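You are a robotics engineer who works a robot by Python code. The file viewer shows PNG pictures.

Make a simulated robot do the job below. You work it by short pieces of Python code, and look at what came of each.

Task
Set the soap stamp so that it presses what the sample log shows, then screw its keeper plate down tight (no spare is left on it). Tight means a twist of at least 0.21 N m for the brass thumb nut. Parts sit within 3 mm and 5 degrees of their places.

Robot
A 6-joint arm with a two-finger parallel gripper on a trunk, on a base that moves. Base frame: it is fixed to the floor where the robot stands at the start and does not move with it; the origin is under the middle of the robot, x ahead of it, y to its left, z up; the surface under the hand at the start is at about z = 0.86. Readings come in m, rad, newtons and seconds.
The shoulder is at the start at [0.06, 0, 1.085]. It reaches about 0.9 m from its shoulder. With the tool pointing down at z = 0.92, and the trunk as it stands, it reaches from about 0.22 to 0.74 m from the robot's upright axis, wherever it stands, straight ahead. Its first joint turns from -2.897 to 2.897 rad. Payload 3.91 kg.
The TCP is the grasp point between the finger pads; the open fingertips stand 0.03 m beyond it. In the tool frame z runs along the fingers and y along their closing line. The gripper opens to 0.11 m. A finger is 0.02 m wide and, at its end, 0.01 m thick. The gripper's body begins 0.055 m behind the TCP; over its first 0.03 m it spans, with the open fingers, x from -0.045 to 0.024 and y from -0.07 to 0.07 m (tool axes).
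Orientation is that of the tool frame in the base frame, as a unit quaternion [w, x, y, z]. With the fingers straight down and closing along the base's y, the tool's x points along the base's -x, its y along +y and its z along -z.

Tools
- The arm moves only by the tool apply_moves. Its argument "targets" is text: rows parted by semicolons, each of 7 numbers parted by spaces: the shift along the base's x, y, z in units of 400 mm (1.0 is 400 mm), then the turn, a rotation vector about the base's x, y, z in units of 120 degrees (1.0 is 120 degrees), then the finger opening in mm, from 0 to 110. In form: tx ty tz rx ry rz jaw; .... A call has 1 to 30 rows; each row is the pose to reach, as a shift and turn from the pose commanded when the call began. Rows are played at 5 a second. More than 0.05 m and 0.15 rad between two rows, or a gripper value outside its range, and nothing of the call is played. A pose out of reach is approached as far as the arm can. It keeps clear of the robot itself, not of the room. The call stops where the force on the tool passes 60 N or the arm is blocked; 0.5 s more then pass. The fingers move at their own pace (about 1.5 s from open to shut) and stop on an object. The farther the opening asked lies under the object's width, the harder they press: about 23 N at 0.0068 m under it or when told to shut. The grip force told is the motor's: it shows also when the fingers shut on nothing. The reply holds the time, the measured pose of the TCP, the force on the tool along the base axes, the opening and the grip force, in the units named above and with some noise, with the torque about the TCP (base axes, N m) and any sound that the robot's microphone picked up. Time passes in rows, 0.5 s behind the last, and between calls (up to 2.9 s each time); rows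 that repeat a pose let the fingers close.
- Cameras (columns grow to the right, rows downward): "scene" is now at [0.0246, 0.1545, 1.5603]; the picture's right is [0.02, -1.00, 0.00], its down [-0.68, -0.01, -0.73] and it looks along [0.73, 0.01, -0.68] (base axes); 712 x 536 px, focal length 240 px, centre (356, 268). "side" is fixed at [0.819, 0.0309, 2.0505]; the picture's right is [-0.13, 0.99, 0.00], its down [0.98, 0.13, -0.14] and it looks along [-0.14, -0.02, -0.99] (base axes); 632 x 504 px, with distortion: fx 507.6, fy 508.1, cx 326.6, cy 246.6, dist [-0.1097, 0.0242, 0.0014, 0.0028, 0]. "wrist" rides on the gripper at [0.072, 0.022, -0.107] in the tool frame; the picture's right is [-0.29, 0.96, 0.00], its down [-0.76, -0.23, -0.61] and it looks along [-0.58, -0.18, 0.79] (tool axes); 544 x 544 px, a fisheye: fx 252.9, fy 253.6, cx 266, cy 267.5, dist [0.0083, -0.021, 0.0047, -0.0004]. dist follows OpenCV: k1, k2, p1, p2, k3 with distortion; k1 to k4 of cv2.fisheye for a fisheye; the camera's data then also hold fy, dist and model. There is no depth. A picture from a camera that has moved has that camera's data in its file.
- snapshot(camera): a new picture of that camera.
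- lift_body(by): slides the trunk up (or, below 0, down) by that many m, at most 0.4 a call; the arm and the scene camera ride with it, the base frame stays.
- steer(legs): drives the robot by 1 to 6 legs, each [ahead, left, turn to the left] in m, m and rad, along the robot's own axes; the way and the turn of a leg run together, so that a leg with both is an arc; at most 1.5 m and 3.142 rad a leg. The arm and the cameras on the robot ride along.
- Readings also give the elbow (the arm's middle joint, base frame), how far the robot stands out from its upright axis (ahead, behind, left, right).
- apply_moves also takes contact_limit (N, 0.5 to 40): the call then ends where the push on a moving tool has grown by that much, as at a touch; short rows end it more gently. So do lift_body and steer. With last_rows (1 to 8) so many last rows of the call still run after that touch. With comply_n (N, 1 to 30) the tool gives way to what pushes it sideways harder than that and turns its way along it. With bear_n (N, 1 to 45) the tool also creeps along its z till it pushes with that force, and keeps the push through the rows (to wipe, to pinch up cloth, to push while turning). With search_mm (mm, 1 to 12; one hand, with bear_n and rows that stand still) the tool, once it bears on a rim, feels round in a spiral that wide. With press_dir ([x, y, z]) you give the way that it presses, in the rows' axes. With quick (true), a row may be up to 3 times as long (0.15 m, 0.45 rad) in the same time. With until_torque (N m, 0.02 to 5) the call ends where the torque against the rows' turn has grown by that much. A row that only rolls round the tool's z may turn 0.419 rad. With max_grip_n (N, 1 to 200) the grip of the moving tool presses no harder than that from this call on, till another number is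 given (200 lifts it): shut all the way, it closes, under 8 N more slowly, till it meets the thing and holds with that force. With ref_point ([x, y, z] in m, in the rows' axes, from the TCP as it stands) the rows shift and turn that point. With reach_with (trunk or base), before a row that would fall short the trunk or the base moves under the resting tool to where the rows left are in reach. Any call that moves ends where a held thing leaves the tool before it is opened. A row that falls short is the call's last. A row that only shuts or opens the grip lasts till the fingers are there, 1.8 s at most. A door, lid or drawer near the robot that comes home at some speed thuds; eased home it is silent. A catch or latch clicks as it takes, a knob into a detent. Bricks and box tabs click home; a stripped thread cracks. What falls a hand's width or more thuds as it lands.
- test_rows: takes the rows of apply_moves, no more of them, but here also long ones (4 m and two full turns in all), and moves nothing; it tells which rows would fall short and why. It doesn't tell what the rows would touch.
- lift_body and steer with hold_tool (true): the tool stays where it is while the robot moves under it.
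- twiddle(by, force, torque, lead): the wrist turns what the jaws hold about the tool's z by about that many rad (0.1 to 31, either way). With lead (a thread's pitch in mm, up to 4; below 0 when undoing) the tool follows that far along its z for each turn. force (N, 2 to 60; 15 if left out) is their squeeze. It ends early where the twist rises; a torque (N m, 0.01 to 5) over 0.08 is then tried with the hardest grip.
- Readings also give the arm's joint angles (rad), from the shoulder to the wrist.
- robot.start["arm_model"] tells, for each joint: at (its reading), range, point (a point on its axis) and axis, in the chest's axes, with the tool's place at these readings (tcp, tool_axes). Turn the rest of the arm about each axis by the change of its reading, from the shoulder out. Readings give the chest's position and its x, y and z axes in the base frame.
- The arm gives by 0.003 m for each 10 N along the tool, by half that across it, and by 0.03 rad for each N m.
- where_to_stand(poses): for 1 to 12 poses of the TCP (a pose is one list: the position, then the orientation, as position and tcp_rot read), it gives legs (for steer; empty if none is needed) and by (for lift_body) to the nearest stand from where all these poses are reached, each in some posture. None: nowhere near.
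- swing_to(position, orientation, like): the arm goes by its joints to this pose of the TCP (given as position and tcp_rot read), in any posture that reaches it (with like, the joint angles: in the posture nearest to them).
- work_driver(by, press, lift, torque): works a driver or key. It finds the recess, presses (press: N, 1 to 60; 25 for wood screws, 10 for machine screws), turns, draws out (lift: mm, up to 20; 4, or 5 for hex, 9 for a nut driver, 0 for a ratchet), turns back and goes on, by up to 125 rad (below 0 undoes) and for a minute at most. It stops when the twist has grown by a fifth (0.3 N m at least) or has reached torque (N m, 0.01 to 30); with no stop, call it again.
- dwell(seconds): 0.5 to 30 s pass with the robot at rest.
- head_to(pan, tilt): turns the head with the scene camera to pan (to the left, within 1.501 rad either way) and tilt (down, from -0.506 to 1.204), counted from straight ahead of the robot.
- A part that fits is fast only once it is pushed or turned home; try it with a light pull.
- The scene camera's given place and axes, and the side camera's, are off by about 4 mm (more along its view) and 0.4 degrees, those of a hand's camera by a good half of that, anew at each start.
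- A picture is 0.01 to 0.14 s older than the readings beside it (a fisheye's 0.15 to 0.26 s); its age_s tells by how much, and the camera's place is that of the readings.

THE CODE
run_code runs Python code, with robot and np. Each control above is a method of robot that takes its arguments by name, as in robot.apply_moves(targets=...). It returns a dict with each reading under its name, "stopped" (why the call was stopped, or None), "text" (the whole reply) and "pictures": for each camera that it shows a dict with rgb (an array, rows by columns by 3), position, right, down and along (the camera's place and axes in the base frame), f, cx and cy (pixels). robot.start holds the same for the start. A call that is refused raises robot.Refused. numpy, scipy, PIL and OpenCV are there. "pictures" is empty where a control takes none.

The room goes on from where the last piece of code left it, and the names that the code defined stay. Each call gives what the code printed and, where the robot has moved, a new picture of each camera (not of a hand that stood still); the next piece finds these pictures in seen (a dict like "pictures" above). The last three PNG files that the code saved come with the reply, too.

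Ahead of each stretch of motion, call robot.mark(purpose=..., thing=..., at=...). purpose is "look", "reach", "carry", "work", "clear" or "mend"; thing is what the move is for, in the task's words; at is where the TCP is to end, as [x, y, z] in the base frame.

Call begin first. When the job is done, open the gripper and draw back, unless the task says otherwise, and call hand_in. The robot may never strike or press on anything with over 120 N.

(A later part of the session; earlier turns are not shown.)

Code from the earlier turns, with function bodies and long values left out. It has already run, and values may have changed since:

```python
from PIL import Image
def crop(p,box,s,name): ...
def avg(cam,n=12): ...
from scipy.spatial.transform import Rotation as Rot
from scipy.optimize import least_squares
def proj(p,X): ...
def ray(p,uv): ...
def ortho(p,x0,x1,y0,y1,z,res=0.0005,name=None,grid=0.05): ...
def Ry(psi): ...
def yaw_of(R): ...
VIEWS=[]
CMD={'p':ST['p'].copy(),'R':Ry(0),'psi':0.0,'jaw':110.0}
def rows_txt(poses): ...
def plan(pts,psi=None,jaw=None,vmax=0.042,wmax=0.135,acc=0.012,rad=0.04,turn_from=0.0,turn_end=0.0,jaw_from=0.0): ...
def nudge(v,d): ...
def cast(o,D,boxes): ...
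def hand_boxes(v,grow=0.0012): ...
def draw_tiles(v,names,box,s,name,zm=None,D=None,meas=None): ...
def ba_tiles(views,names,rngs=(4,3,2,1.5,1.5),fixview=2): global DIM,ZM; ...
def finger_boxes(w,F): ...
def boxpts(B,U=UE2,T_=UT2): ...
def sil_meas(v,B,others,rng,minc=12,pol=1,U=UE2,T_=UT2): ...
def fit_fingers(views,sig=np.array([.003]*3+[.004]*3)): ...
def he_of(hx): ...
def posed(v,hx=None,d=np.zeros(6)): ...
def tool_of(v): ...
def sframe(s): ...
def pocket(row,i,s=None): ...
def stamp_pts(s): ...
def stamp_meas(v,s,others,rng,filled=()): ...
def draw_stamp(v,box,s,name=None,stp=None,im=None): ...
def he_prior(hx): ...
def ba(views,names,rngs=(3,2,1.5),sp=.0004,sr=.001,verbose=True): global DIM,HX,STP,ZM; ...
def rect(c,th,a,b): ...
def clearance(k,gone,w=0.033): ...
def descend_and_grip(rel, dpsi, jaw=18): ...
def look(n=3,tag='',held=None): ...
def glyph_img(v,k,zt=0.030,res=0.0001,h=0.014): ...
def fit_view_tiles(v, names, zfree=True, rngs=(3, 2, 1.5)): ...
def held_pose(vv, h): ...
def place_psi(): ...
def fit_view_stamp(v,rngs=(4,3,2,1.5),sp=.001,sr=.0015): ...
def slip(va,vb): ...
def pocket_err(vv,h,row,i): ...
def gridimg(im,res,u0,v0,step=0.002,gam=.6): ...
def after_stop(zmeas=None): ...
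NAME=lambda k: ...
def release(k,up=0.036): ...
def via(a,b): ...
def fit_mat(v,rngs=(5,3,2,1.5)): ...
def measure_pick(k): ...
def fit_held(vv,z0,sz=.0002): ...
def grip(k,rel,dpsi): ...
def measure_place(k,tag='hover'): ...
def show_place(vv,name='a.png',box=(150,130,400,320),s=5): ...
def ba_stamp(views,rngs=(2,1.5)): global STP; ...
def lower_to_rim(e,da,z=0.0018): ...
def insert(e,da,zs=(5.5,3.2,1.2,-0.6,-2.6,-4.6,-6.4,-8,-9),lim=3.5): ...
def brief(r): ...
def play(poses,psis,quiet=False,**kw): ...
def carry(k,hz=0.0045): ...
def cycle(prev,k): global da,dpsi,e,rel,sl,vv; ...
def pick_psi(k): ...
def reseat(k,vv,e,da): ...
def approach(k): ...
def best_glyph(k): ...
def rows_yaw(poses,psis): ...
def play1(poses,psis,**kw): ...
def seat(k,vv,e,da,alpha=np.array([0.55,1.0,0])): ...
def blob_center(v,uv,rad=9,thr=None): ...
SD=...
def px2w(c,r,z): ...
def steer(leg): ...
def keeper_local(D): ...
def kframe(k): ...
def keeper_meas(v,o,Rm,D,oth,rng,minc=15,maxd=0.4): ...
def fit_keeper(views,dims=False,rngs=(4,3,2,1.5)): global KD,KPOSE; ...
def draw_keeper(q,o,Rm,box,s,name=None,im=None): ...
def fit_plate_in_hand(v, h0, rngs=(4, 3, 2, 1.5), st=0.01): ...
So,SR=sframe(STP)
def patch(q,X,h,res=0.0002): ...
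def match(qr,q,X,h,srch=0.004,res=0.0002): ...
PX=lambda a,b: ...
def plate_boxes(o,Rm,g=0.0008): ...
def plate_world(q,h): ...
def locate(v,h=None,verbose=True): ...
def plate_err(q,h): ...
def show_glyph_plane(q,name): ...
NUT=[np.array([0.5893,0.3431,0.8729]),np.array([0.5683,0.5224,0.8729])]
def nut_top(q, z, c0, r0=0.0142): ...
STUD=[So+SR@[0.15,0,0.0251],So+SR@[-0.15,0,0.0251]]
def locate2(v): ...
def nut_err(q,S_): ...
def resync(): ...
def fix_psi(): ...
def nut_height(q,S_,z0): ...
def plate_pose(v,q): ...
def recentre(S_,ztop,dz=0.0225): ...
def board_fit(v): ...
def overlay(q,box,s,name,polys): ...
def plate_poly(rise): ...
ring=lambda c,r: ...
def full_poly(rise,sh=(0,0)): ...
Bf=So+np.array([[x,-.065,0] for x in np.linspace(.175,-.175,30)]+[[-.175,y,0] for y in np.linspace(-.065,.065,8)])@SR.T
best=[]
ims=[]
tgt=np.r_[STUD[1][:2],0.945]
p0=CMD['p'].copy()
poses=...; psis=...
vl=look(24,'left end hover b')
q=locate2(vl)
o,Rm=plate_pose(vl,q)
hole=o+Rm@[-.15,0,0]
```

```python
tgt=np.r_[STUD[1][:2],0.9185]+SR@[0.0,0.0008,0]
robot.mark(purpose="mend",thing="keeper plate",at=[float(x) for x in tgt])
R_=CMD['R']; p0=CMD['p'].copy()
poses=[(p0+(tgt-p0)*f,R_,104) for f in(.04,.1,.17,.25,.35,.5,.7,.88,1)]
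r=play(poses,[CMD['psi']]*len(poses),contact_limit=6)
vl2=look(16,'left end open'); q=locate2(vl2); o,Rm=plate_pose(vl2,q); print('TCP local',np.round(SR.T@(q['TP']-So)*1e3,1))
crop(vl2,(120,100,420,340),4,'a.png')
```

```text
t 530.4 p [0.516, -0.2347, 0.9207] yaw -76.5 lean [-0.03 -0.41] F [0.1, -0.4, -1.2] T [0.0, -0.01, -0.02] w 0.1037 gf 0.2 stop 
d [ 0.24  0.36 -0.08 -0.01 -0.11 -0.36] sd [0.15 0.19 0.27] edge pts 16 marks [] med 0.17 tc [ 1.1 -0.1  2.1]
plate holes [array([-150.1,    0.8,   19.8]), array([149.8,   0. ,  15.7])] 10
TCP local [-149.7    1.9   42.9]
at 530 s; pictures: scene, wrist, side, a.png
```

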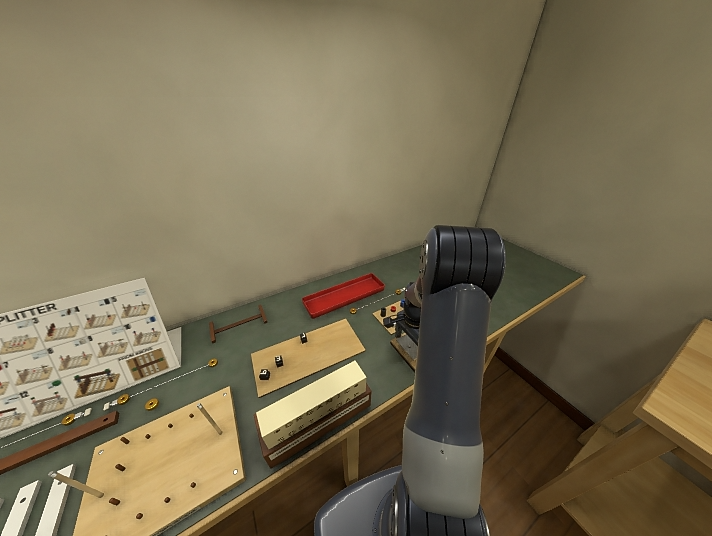

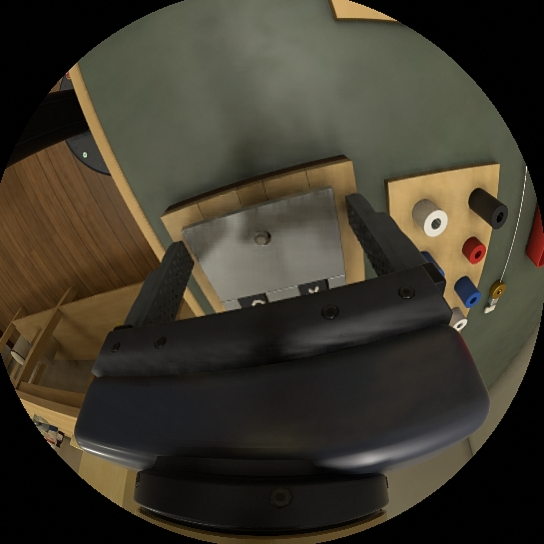

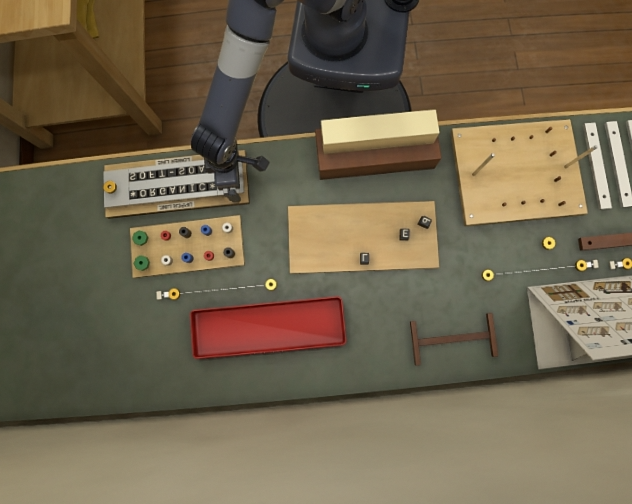

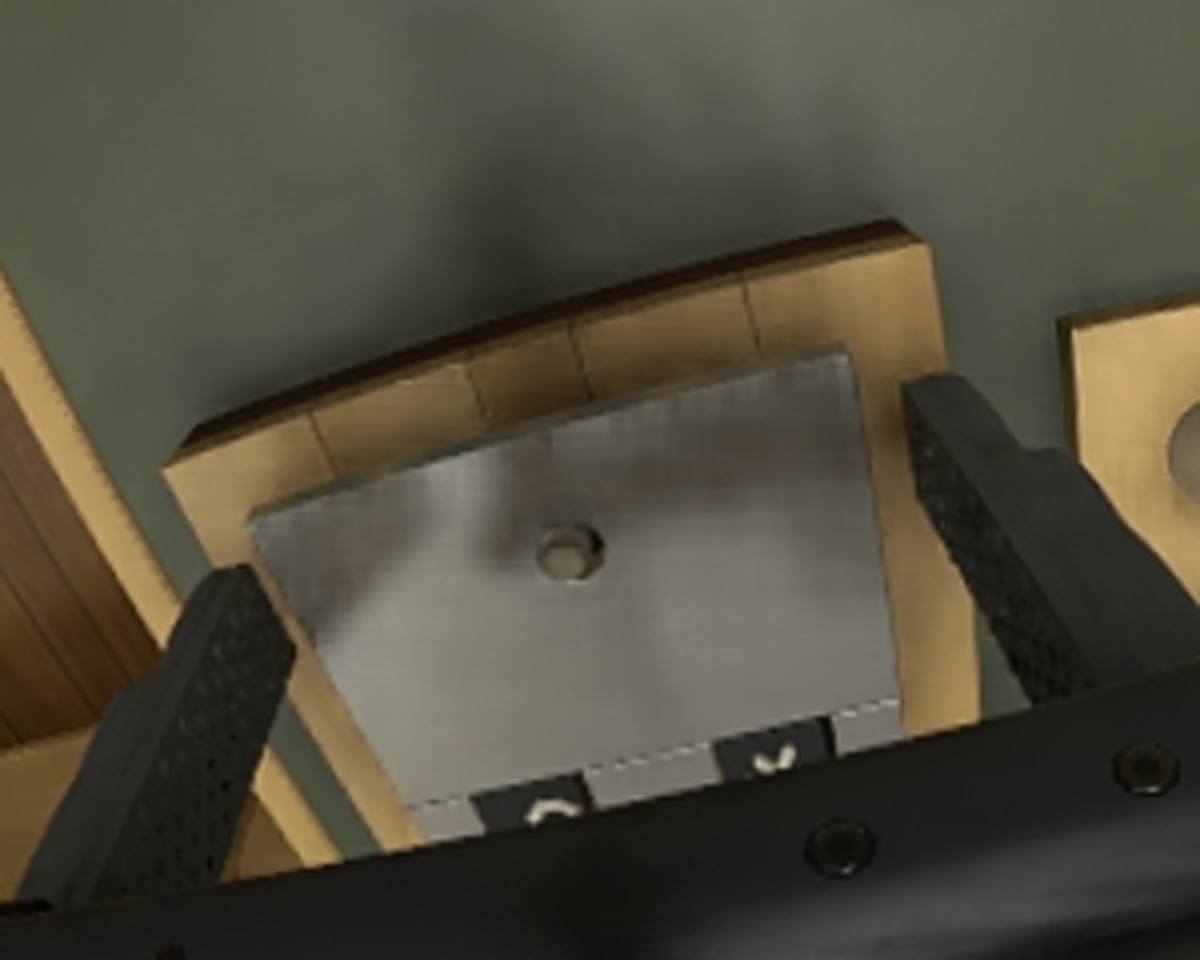

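```python
overlay(q,(243,218,283,258),24,'b.png',[(ring(STUD[1],.003),(0,0,255)),(ring(o+Rm@[-.15,0,0],.0047),(255,0,0))])
tgt=CMD['p']+SR@[0,-0.0015,-0.0015]
r=play([(tgt,CMD['R'],96),(tgt,CMD['R'],86)],[CMD['psi']]*2)
vl3=look(16,'left end gripped'); q=locate2(vl3); o,Rm=plate_pose(vl3,q); print('TCP local',np.round(SR.T@(q['TP']-So)*1e3,1))
crop(vl3,(243,218,283,258),24,'a.png')
```

```text
t 531.6 p [0.5145, -0.2353, 0.9169] yaw -76.6 lean [0.07 0.09] F [0.2, 1.3, 0.2] T [0.04, 0.06, -0.03] w 0.0902 gf 11.6 stop 
d [0.48 0.96 0.36 0.09 0.01 0.13] sd [0.13 0.17 0.24] edge pts 16 marks [] med 0.19 tc [1.3 0.3 0.3]
plate holes [array([-148.3,   -0. ,   18.4]), array([151.7,  -0. ,  14.2])] 27
TCP local [-149.9    0.7   39.6]
at 532 s; pictures: scene, wrist, side, b.png, a.png
```

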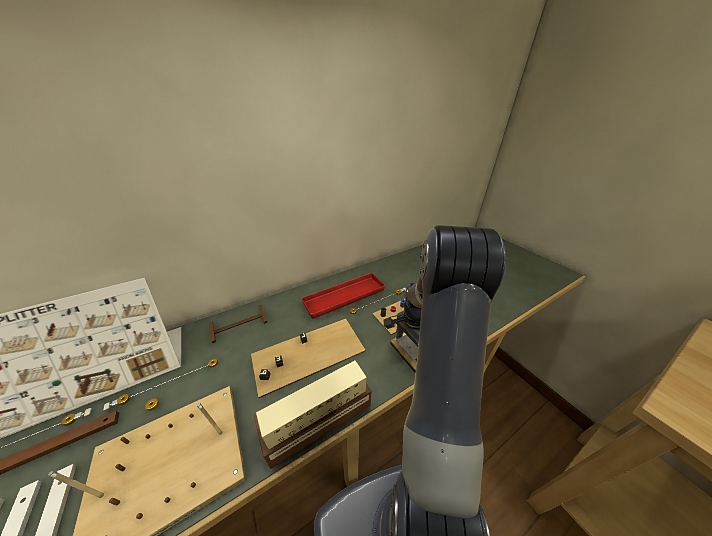

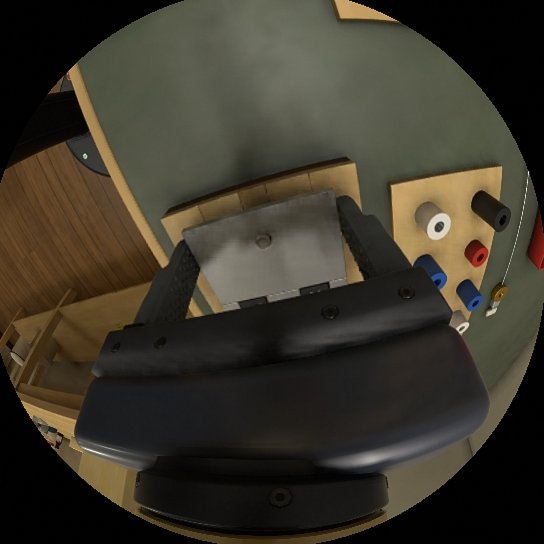

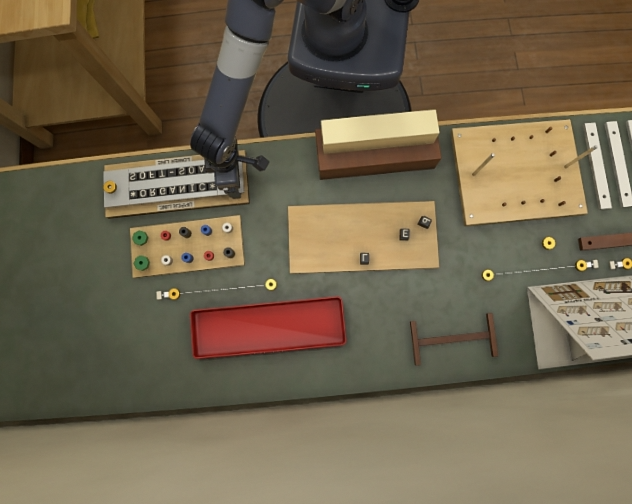

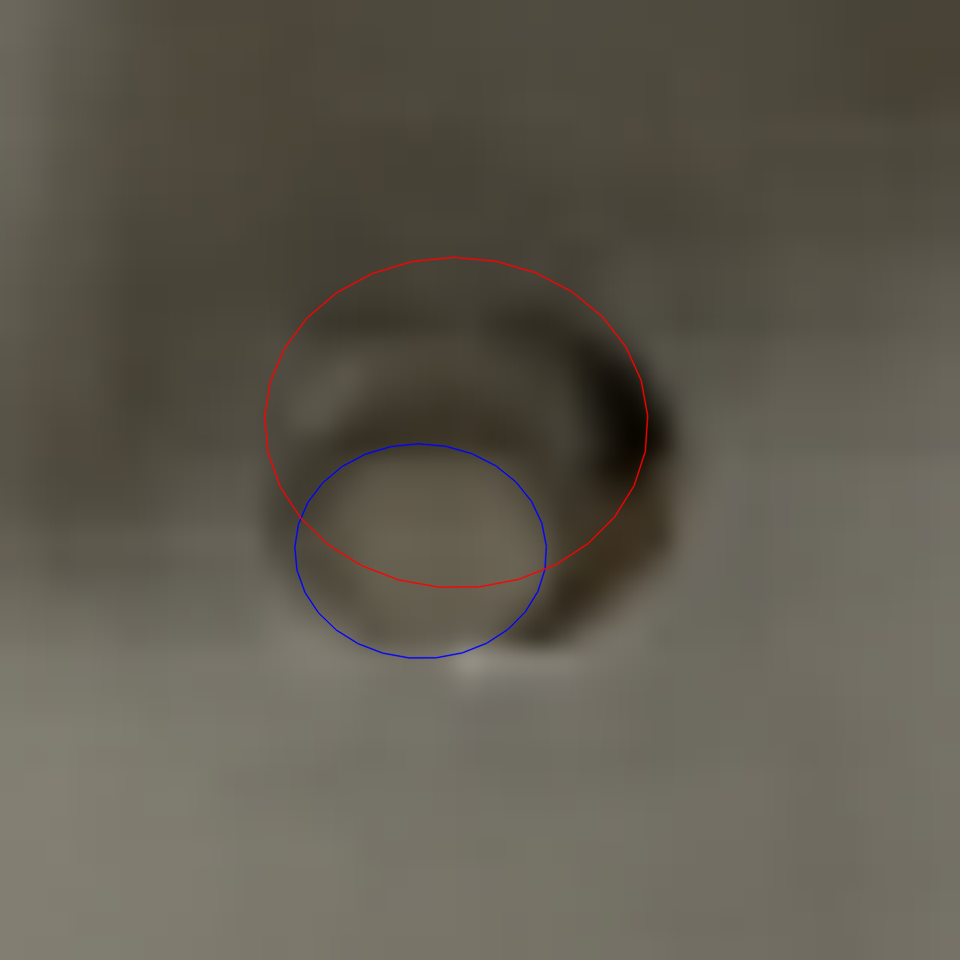

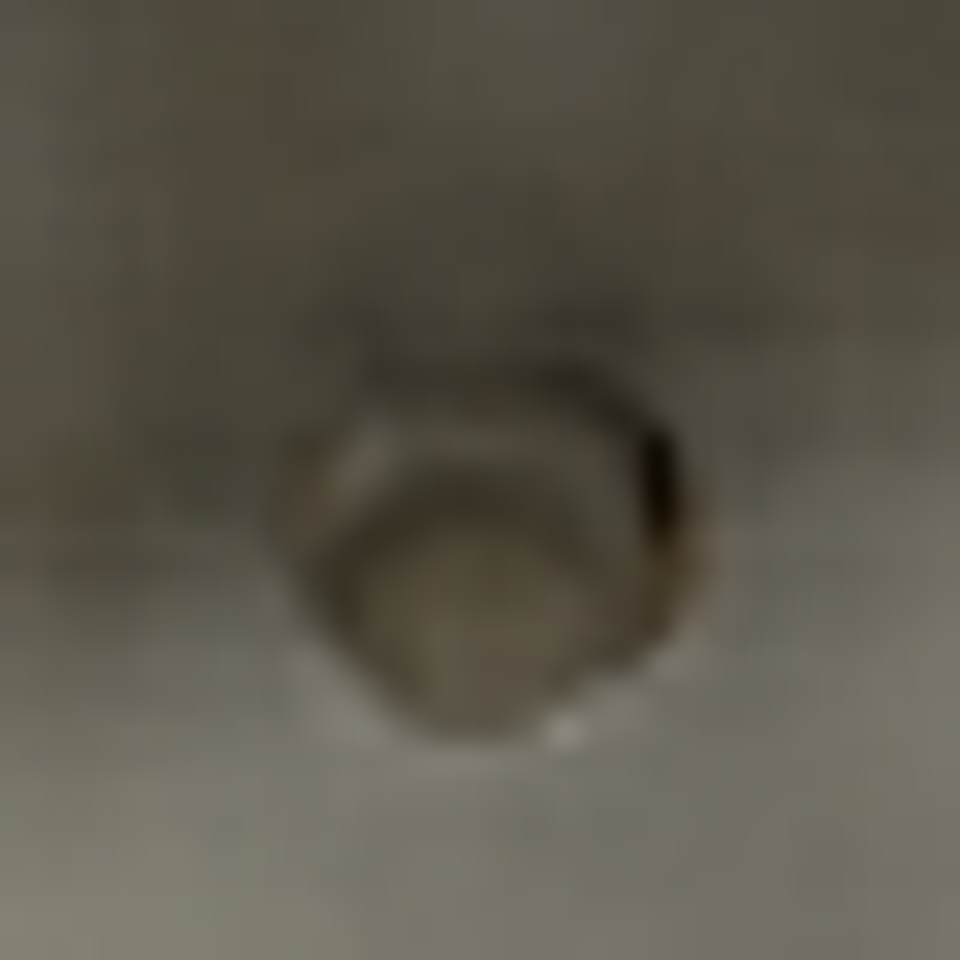

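```python
p0=CMD['p'].copy(); R_=CMD['R']
rel=[[-.0008,-.0001,0],[-.0015,-.0001,0],[-.0015,-.0001,-.0012],[-.0015,-.0001,-.0026],[-.0015,-.0001,-.004],[-.0015,-.0001,-.005]]
robot.mark(purpose="mend",thing="keeper plate",at=[float(x) for x in p0+SR@rel[-1]])
r=play([(p0+SR@d,R_,86) for d in rel],[CMD['psi']]*len(rel),contact_limit=6)
vl4=look(16,'left end lowered'); q=locate2(vl4); o,Rm=plate_pose(vl4,q); print('TCP local',np.round(SR.T@(q['TP']-So)*1e3,1)); print(r['text'])
crop(vl4,(243,218,283,268),20,'a.png')
```

```text
t 533.1 p [0.5144, -0.2348, 0.915] yaw -76.5 lean [0. 0.] F [0.0, 0.6, 2.8] T [0.0, 0.14, -0.05] w 0.0902 gf 11.8 stop 
d [-0.56  1.76 -0.68  0.05 -0.01 -0.07] sd [0.13 0.18 0.23] edge pts 15 marks [] med 0.10 tc [0.6 0.1 2.3]
plate holes [array([-149.7,   -0.8,   15.4]), array([150.3,  -0.4,  14.5])] 22
TCP local [-151.5   -0.1   36.6]
time_s: 533.1
position: [0.5144, -0.2348, 0.915]
tcp_rot: [0.0, 0.619, 0.785, 0.0]
wrist_force: [0.0, 0.6, 2.8]
ft_torque: [0.0, 0.14, -0.05]
gripper_width: 0.0902
finger_force: 11.8
joint angles: [0.443, 0.716, 0.0, 1.649, 0.002, 0.775, 0.894]
elbow: [0.3183, -0.1436, 1.3802]
joints allow a turn about the tool's z of: [2.094, -3.84]
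trunk travel left (down, up): [-0.525, 0.065]
robot x, y, heading: [0.0632, -0.0538, 0.001]
stands out: [0.51, 0.296, 0.296, 0.296]
chest position: [0.0645, -0.0508, 1.0849]
chest axes: [[1.0, 0.0014, -0.0006], [-0.0014, 1.0, -0.0001], [0.0006, 0.0001, 1.0]]
head pan, tilt: [-0.3, 0.62]
at 533 s; pictures: scene, wrist, side, a.png
```

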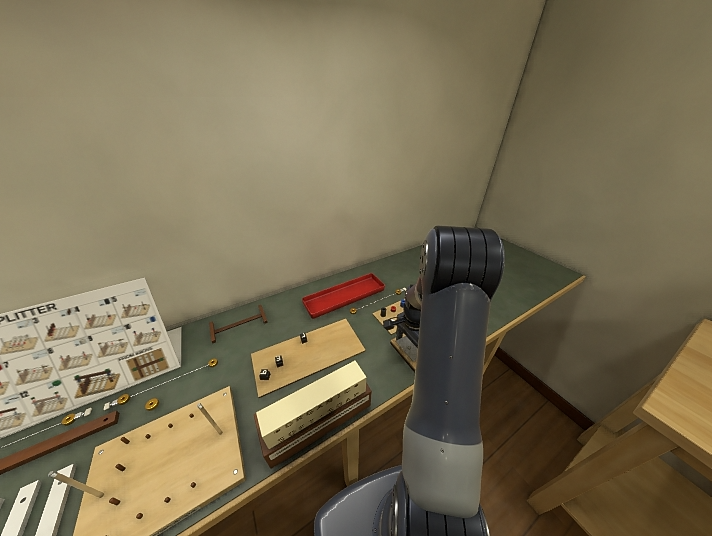

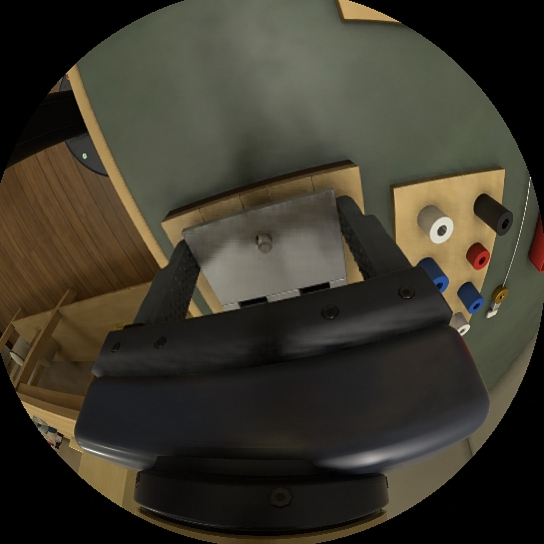

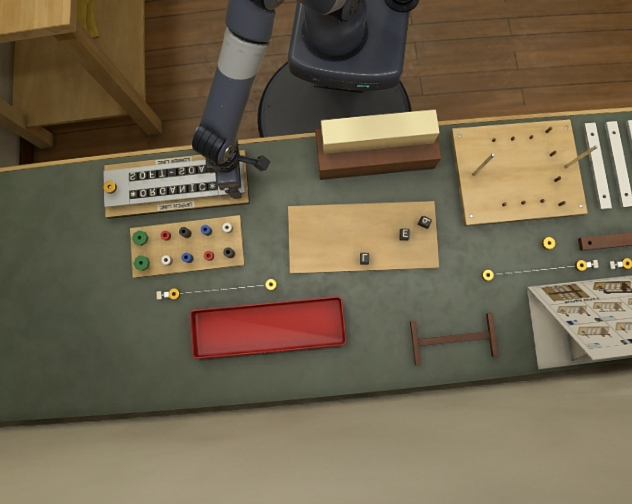

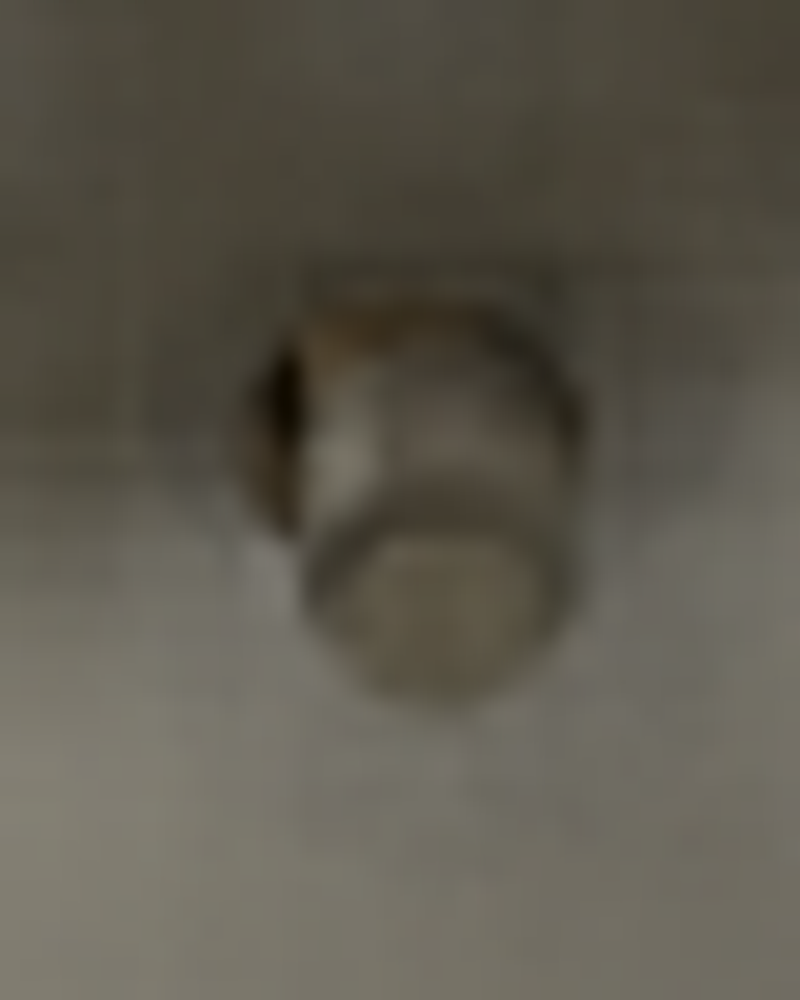

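```python
p0=CMD['p'].copy(); tgt=np.array([0.575,-0.13,0.985])
robot.mark(purpose="clear",thing="keeper plate",at=[float(x) for x in tgt])
poses,psis=plan([p0+[0,0,0.065],tgt],psi=-72,jaw=102,rad=0.03)
poses=[(p0+[0,0,.001],CMD['R'],102)]+[(p,R,102 if p[2]<0.945 else 40) for p,R,j in poses]; psis=[CMD['psi']]+psis
r=play(poses,psis)
vl5=look(8,'plate level?'); 
sd=avg('side',12); qs=nudge(sd,SD); print(NUT)
ortho(qs,0.33,0.80,0.0,0.70,0.873,res=0.0006,name='a.png')
sc=avg('scene',12)
```

```text
t 534.8 p [0.5493, -0.1727, 0.9826] yaw -73.3 lean [ 0.21 -0.3 ] F [0.1, -1.2, -0.9] T [-0.02, -0.01, 0.0] w 0.0398 gf 0.1 stop stopped in row 7: the held thing left the tool; the commanded pose is 
[array([0.5893, 0.3431, 0.8729]), array([0.5683, 0.5224, 0.8729])]
at 535 s; pictures: scene, wrist, side, a.png
```

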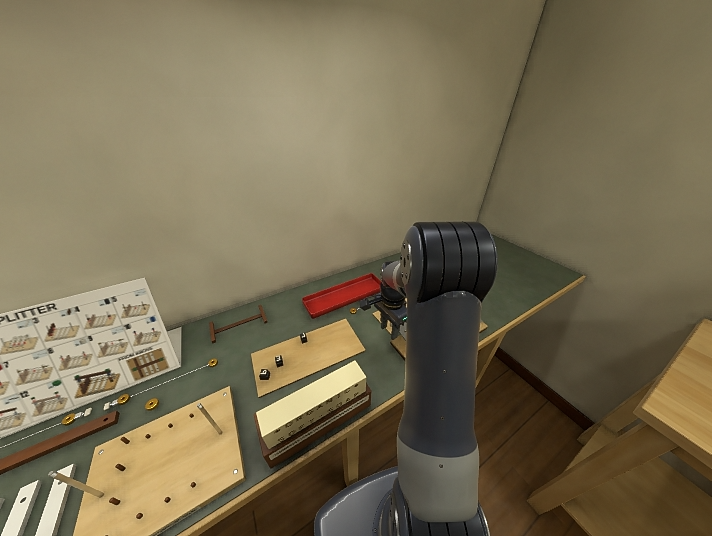

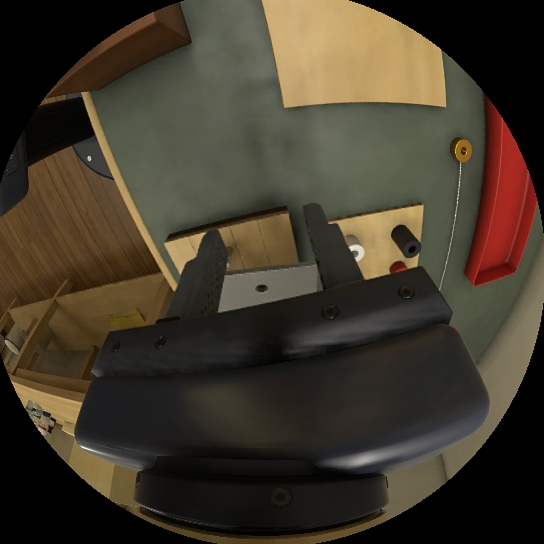

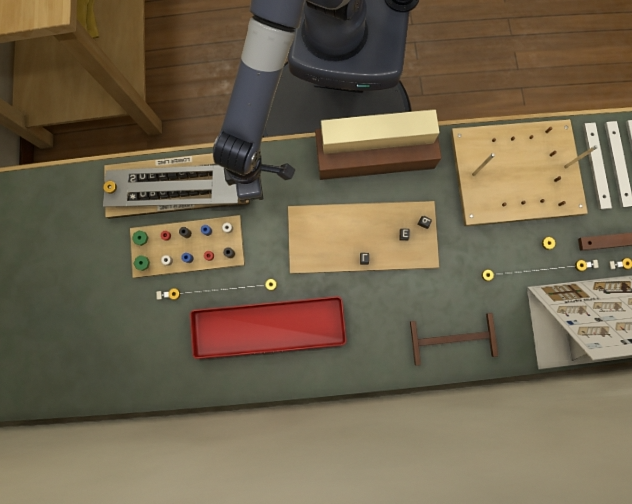

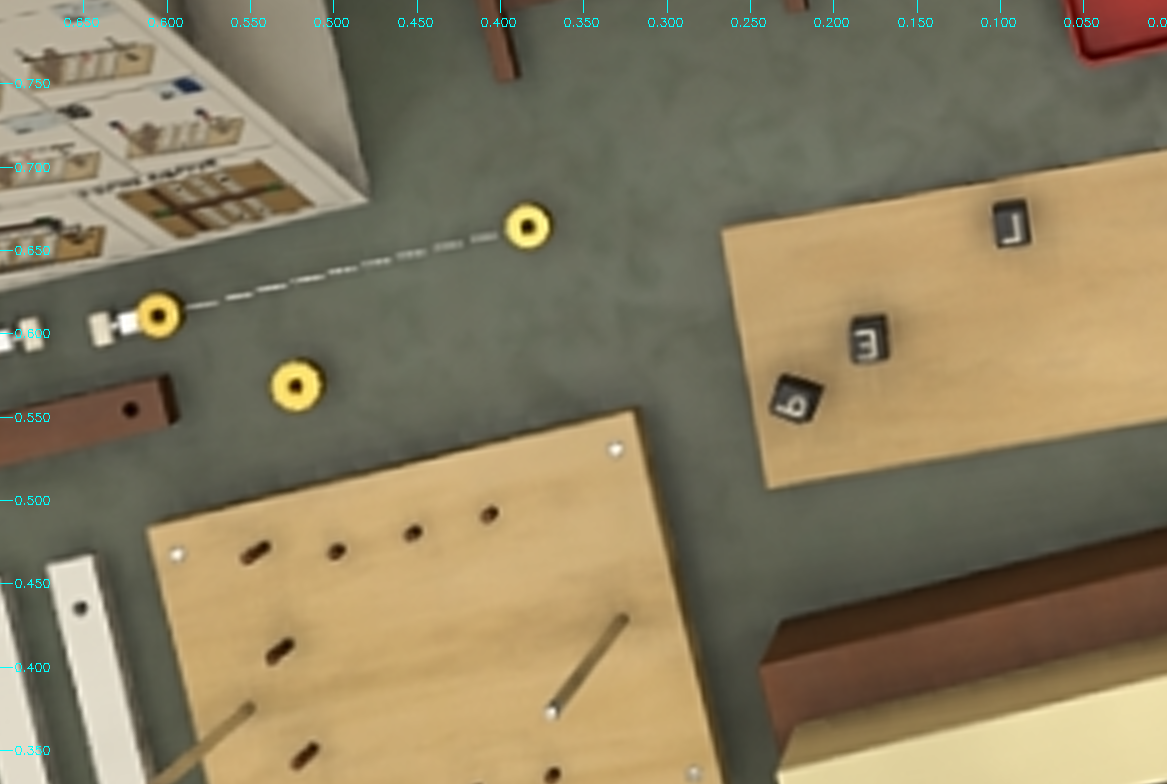

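```python
print(r['text']); print([(np.round(p,4),j) for p,R,j in poses])
vl5=look(16,'plate up'); crop(vl5,(150,170,400,340),5,'a.png')
sd=avg('side',30); crop(sd,(90,135,280,230),7,'b.png')
sc=avg('scene',20); crop(sc,(360,260,520,380),8,'c.png')
```

```text
time_s: 534.8
position: [0.5493, -0.1727, 0.9826]
tcp_rot: [0.003, 0.597, 0.802, -0.001]
wrist_force: [0.1, -1.2, -0.9]
ft_torque: [-0.02, -0.01, 0.0]
gripper_width: 0.0398
finger_force: 0.1
joint angles: [0.279, 0.6, 0.0, 1.571, -0.005, 0.963, 1.007]
elbow: [0.2967, -0.0982, 1.399]
joints allow a turn about the tool's z of: [1.92, -4.014]
trunk travel left (down, up): [-0.525, 0.065]
robot x, y, heading: [0.0631, -0.0537, 0.001]
stands out: [0.546, 0.296, 0.296, 0.296]
chest position: [0.0645, -0.0509, 1.0849]
chest axes: [[1.0, 0.0017, -0.0006], [-0.0017, 1.0, 0.0], [0.0006, 0.0, 1.0]]
head pan, tilt: [-0.3, 0.62]
stopped in row 7: the held thing left the tool; the commanded pose is now the measured one
[(array([ 0.5132, -0.2332,  0.913 ]), 102), (array([ 0.5132, -0.2332,  0.9225]), 102), (array([ 0.5132, -0.2332,  0.9453]), 40), (array([ 0.5203, -0.2214,  0.9747]), 40), (array([ 0.5403, -0.1879,  0.9805]), 40), (array([ 0.5579, -0.1585,  0.9828]), 40), (array([ 0.5696, -0.139 ,  0.9843]), 40), (array([ 0.575, -0.13 ,  0.985]), 40)]
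at 535 s; pictures: a.png, b.png, c.png
```

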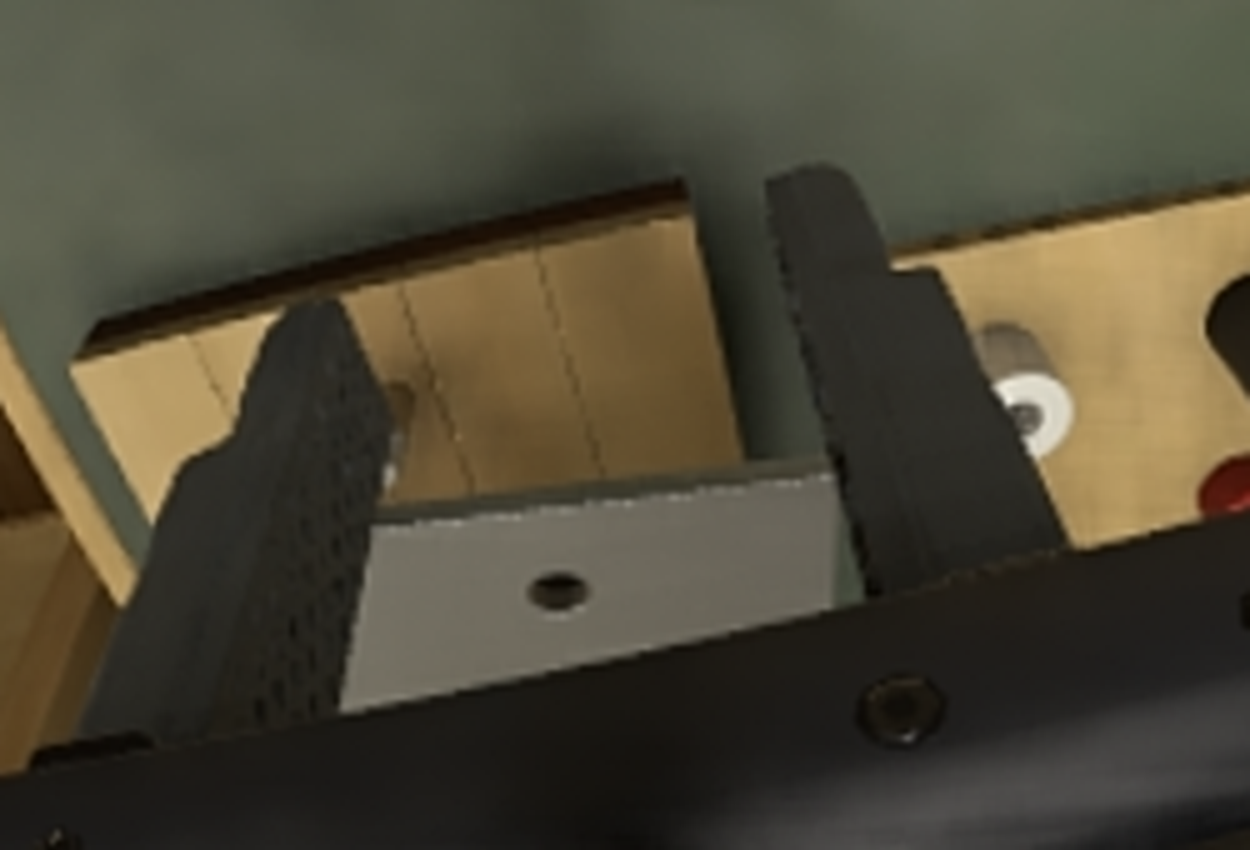

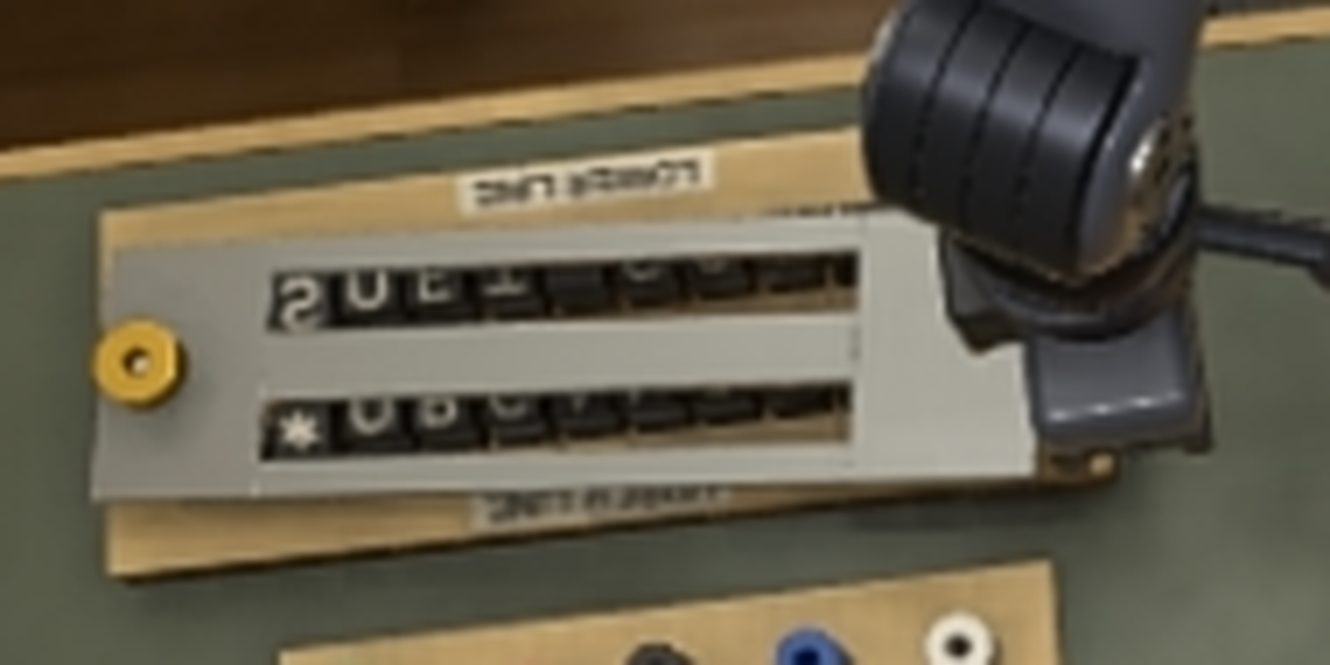

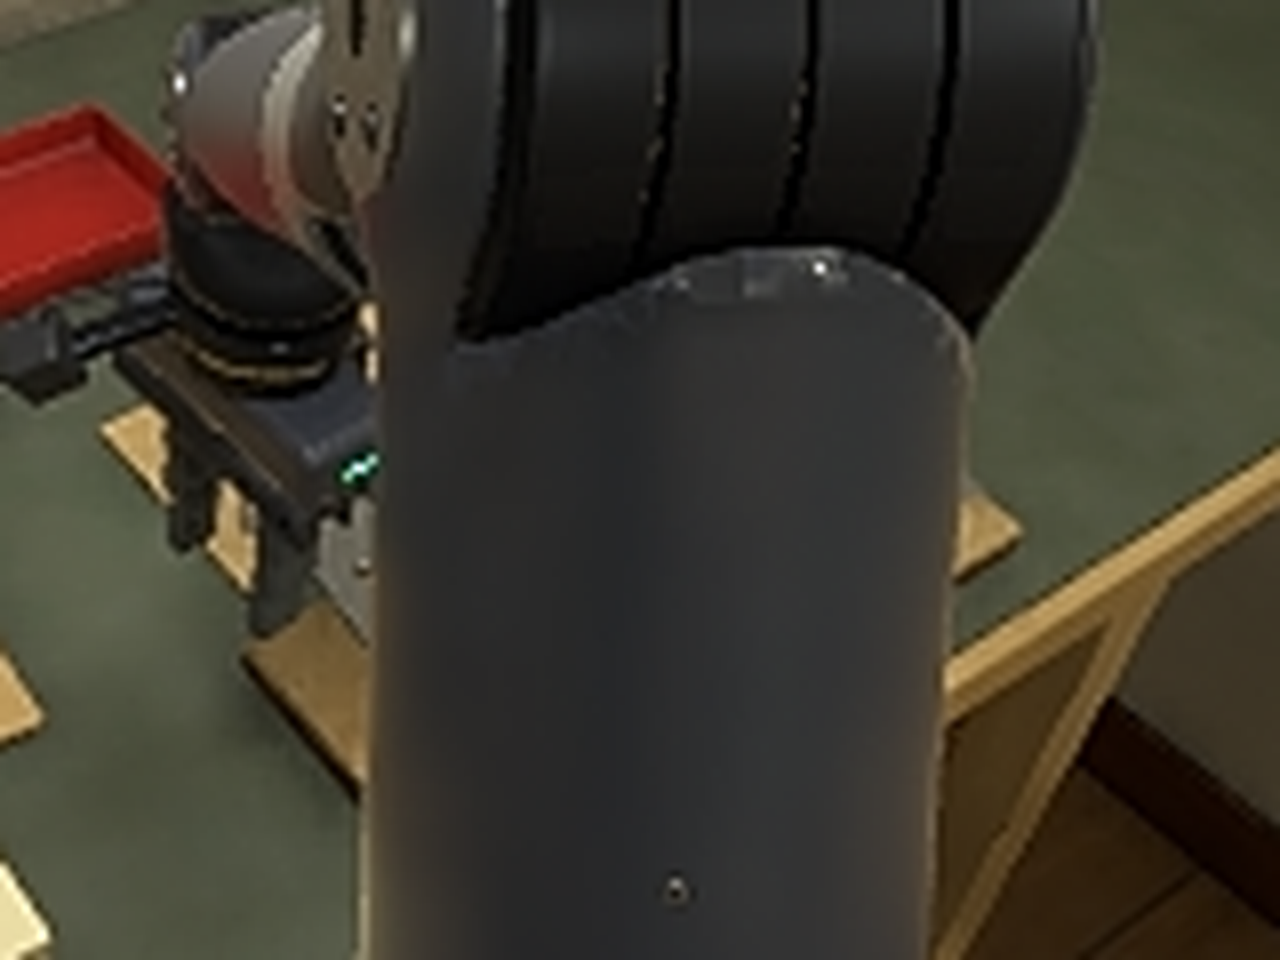

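```python
resync(); fix_psi(); print(CMD)
qs=nudge(sd,SD)
q=locate2(vl5)
# hand-picked features
cs=lambda x,y:np.array([90+x/7-.5,135+y/7-.5]); cw=lambda x,y:np.array([150+x/5-.5,170+y/5-.5])
F=[(qs,[.1702,-.045,0],cs(116,251)),(qs,[.1702,.045,0],cs(91,497)),(qs,[-.1702,.045,0],cs(1036,470)),(qs,[-.1072,-.0328,0],cs(860,250)),(qs,[-.1072,.0328,0],cs(850,441)),(qs,[.1072,.0328,0],cs(260,461)),(qs,[.1072,-.0328,0],cs(274,271)),
   (q,[-.15,0,0],cw(558,592)),(q,[-.1702,.045,0],cw(835,476))]
o0=So+SR@[.15,0,.016]
def fr(x): 
    Rm=SR@Rot.from_rotvec(x[3:]).as_matrix(); return o0+SR@x[:3]-Rm@[.15,0,0],Rm
def res(x):
    o,Rm=fr(x); return np.r_[np.concatenate([(proj(c,o+Rm@P)[0]-u)/.4 for c,P,u in F]),x[:3]/[.001,.001,.003],x[3]/.05]
s=least_squares(res,np.zeros(6),x_scale=1e-3); x=s.x; o,Rm=fr(x); print(np.round(x[:3]*1e3,1),np.round(np.degrees(x[3:]),2),np.round(s.fun,1))
print('holes',[np.round(SR.T@(o+Rm@[sg*.15,0,0]-So)*1e3,1) for sg in(-1,1)])
def outline(o,Rm,hx,y0,y1,z=0):
    c=np.array([[hx,y0],[hx,y1],[-hx,y1],[-hx,y0],[hx,y0]]); L=np.vstack([np.linspace(c[i],c[i+1],25) for i in range(4)]); return o+np.c_[L,np.full(len(L),z)]@Rm.T
PL=lambda o,Rm:[(outline(o,Rm,.1702,-.045,.045),(255,0,0)),(outline(o,Rm,.1072,.0115,.0328),(255,0,0)),(outline(o,Rm,.1072,-.0115,-.0328),(255,0,0)),(ring(o+Rm@[-.15,0,0],.0047),(255,0,0)),(outline(So,SR,.175,-.065,.065),(0,255,255))]
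overlay(qs,(90,135,280,230),7,'a.png',PL(o,Rm)); overlay(q,(150,170,400,340),5,'b.png',PL(o,Rm))
```

```text
{'p': array([ 0.5493, -0.1727,  0.9826]), 'R': Rotation.from_matrix(array([[-0.2869,  0.958 ,  0.    ],
                            [ 0.958 ,  0.2869,  0.    ],
                            [ 0.    ,  0.    , -1.    ]])), 'psi': np.float64(-73.32684434597145), 'jaw': 39.800000000000004}
d [ 0.23  0.94 -0.64  0.13 -0.09 -0.05] sd [0.63 0.8  1.15] edge pts 9 marks [] med 0.28 tc [ 0.2  0.9 -0.6]
[ 0.1 -0.9 -1.8] [ 0.62  8.73 -6.35] [-0.3 -1.2  0.2  1.8 -0.9  1.4  0.6 -1.1  0.1  0.4 -0.8  0.1 -0.1  1.  -2.  -0.3  1.3  0.   0.1 -0.9 -0.6  0.2]
holes [array([-144.6,   31.9,   59.9]), array([150.1,  -0.9,  14.2])]
at 535 s; pictures: a.png, b.png
```

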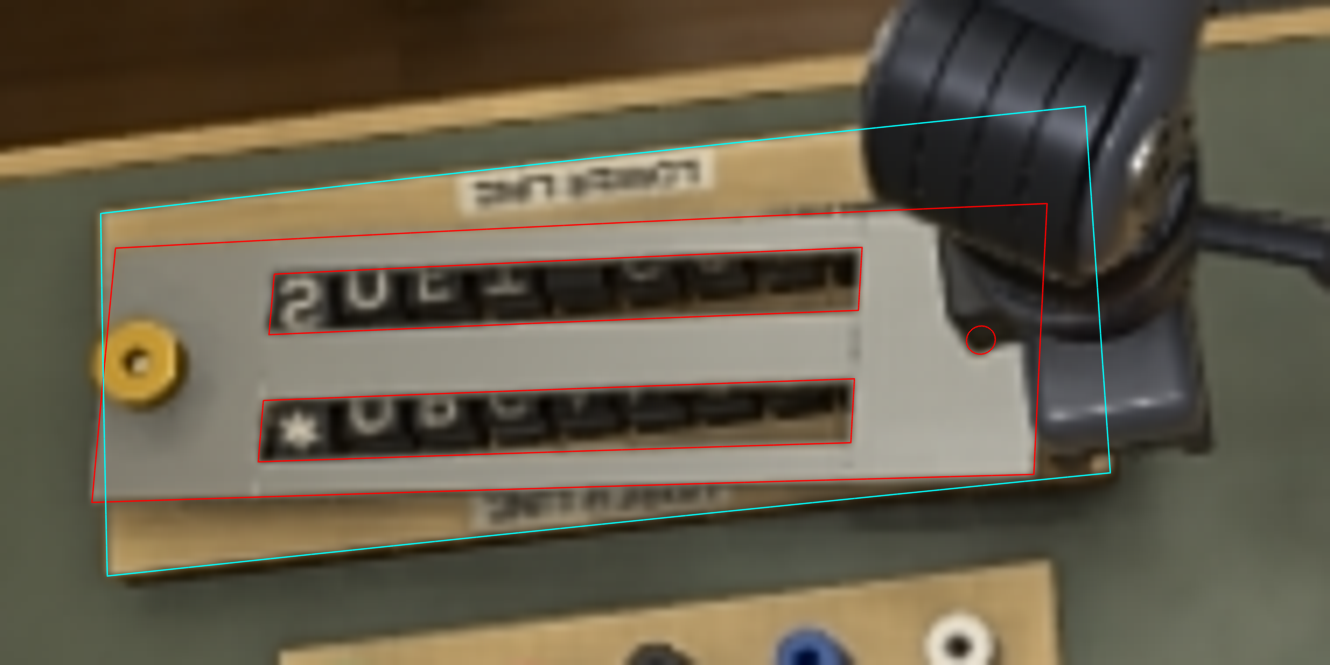

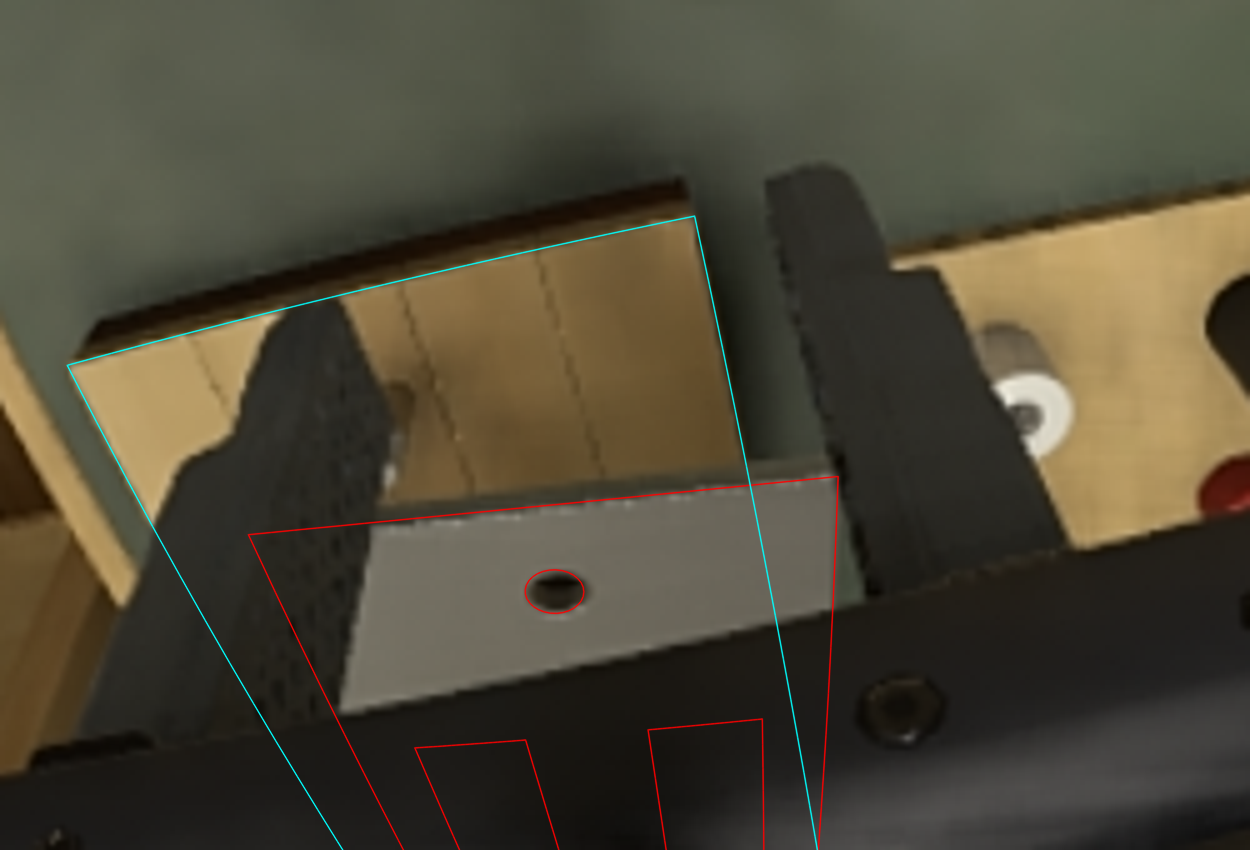

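```python
from scipy.spatial.transform import Slerp
def tool_on_plate(o,Rm,h=0.022,xl=-0.150): return o+Rm@[xl,0.00035,h],Rot.from_matrix(Rm@SR.T)*Ry(place_psi())
def line(p1,R1,jaw,n,p0=None,R0=None,bump=0):
    p0=CMD['p'] if p0 is None else p0; R0=CMD['R'] if R0 is None else R0; sl=Slerp([0,1],Rot.concatenate([R0,R1])); out=[]
    for k in range(1,n+1):
        u=k/n; u=u*u*(3-2*u); out.append((p0+(p1-p0)*u+[0,0,bump*np.sin(np.pi*u)],sl(u),jaw))
    return out
xP=x.copy(); xP[3]=0; o,Rm=fr(xP)
ph,Rh=tool_on_plate(o,Rm,0.046); print(ph,np.round(SR.T@(ph-So)*1e3,1),yaw_of(Rh))
robot.mark(purpose="mend",thing="keeper plate",at=[float(v) for v in tool_on_plate(o,Rm)[0]])
poses=line(ph,Rh,107,7,bump=0.004)
r=play(poses,[yaw_of(p[1]) for p in poses])
vm=look(16,'raised end hover'); q=locate2(vm)
overlay(q,(120,100,420,340),4,'a.png',PL(o,Rm))
```

```text
[ 0.5484 -0.239   0.9828] [-137.6   32.1  105.2] -82.91480579008108
t 537.4 p [0.5473, -0.2368, 0.982] yaw -82.5 lean [-1.49  8.  ] F [1.0, 0.4, -0.4] T [-0.02, 0.01, -0.03] w 0.1071 gf 0.0 stop 
d [ 1.67 -0.36  0.49 -0.03 -0.06  0.03] sd [0.22 0.24 0.4 ] edge pts 21 marks [] med 0.10 tc [ 0.6  1.9 -0.4]
at 537 s; pictures: scene, wrist, side, a.png
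```

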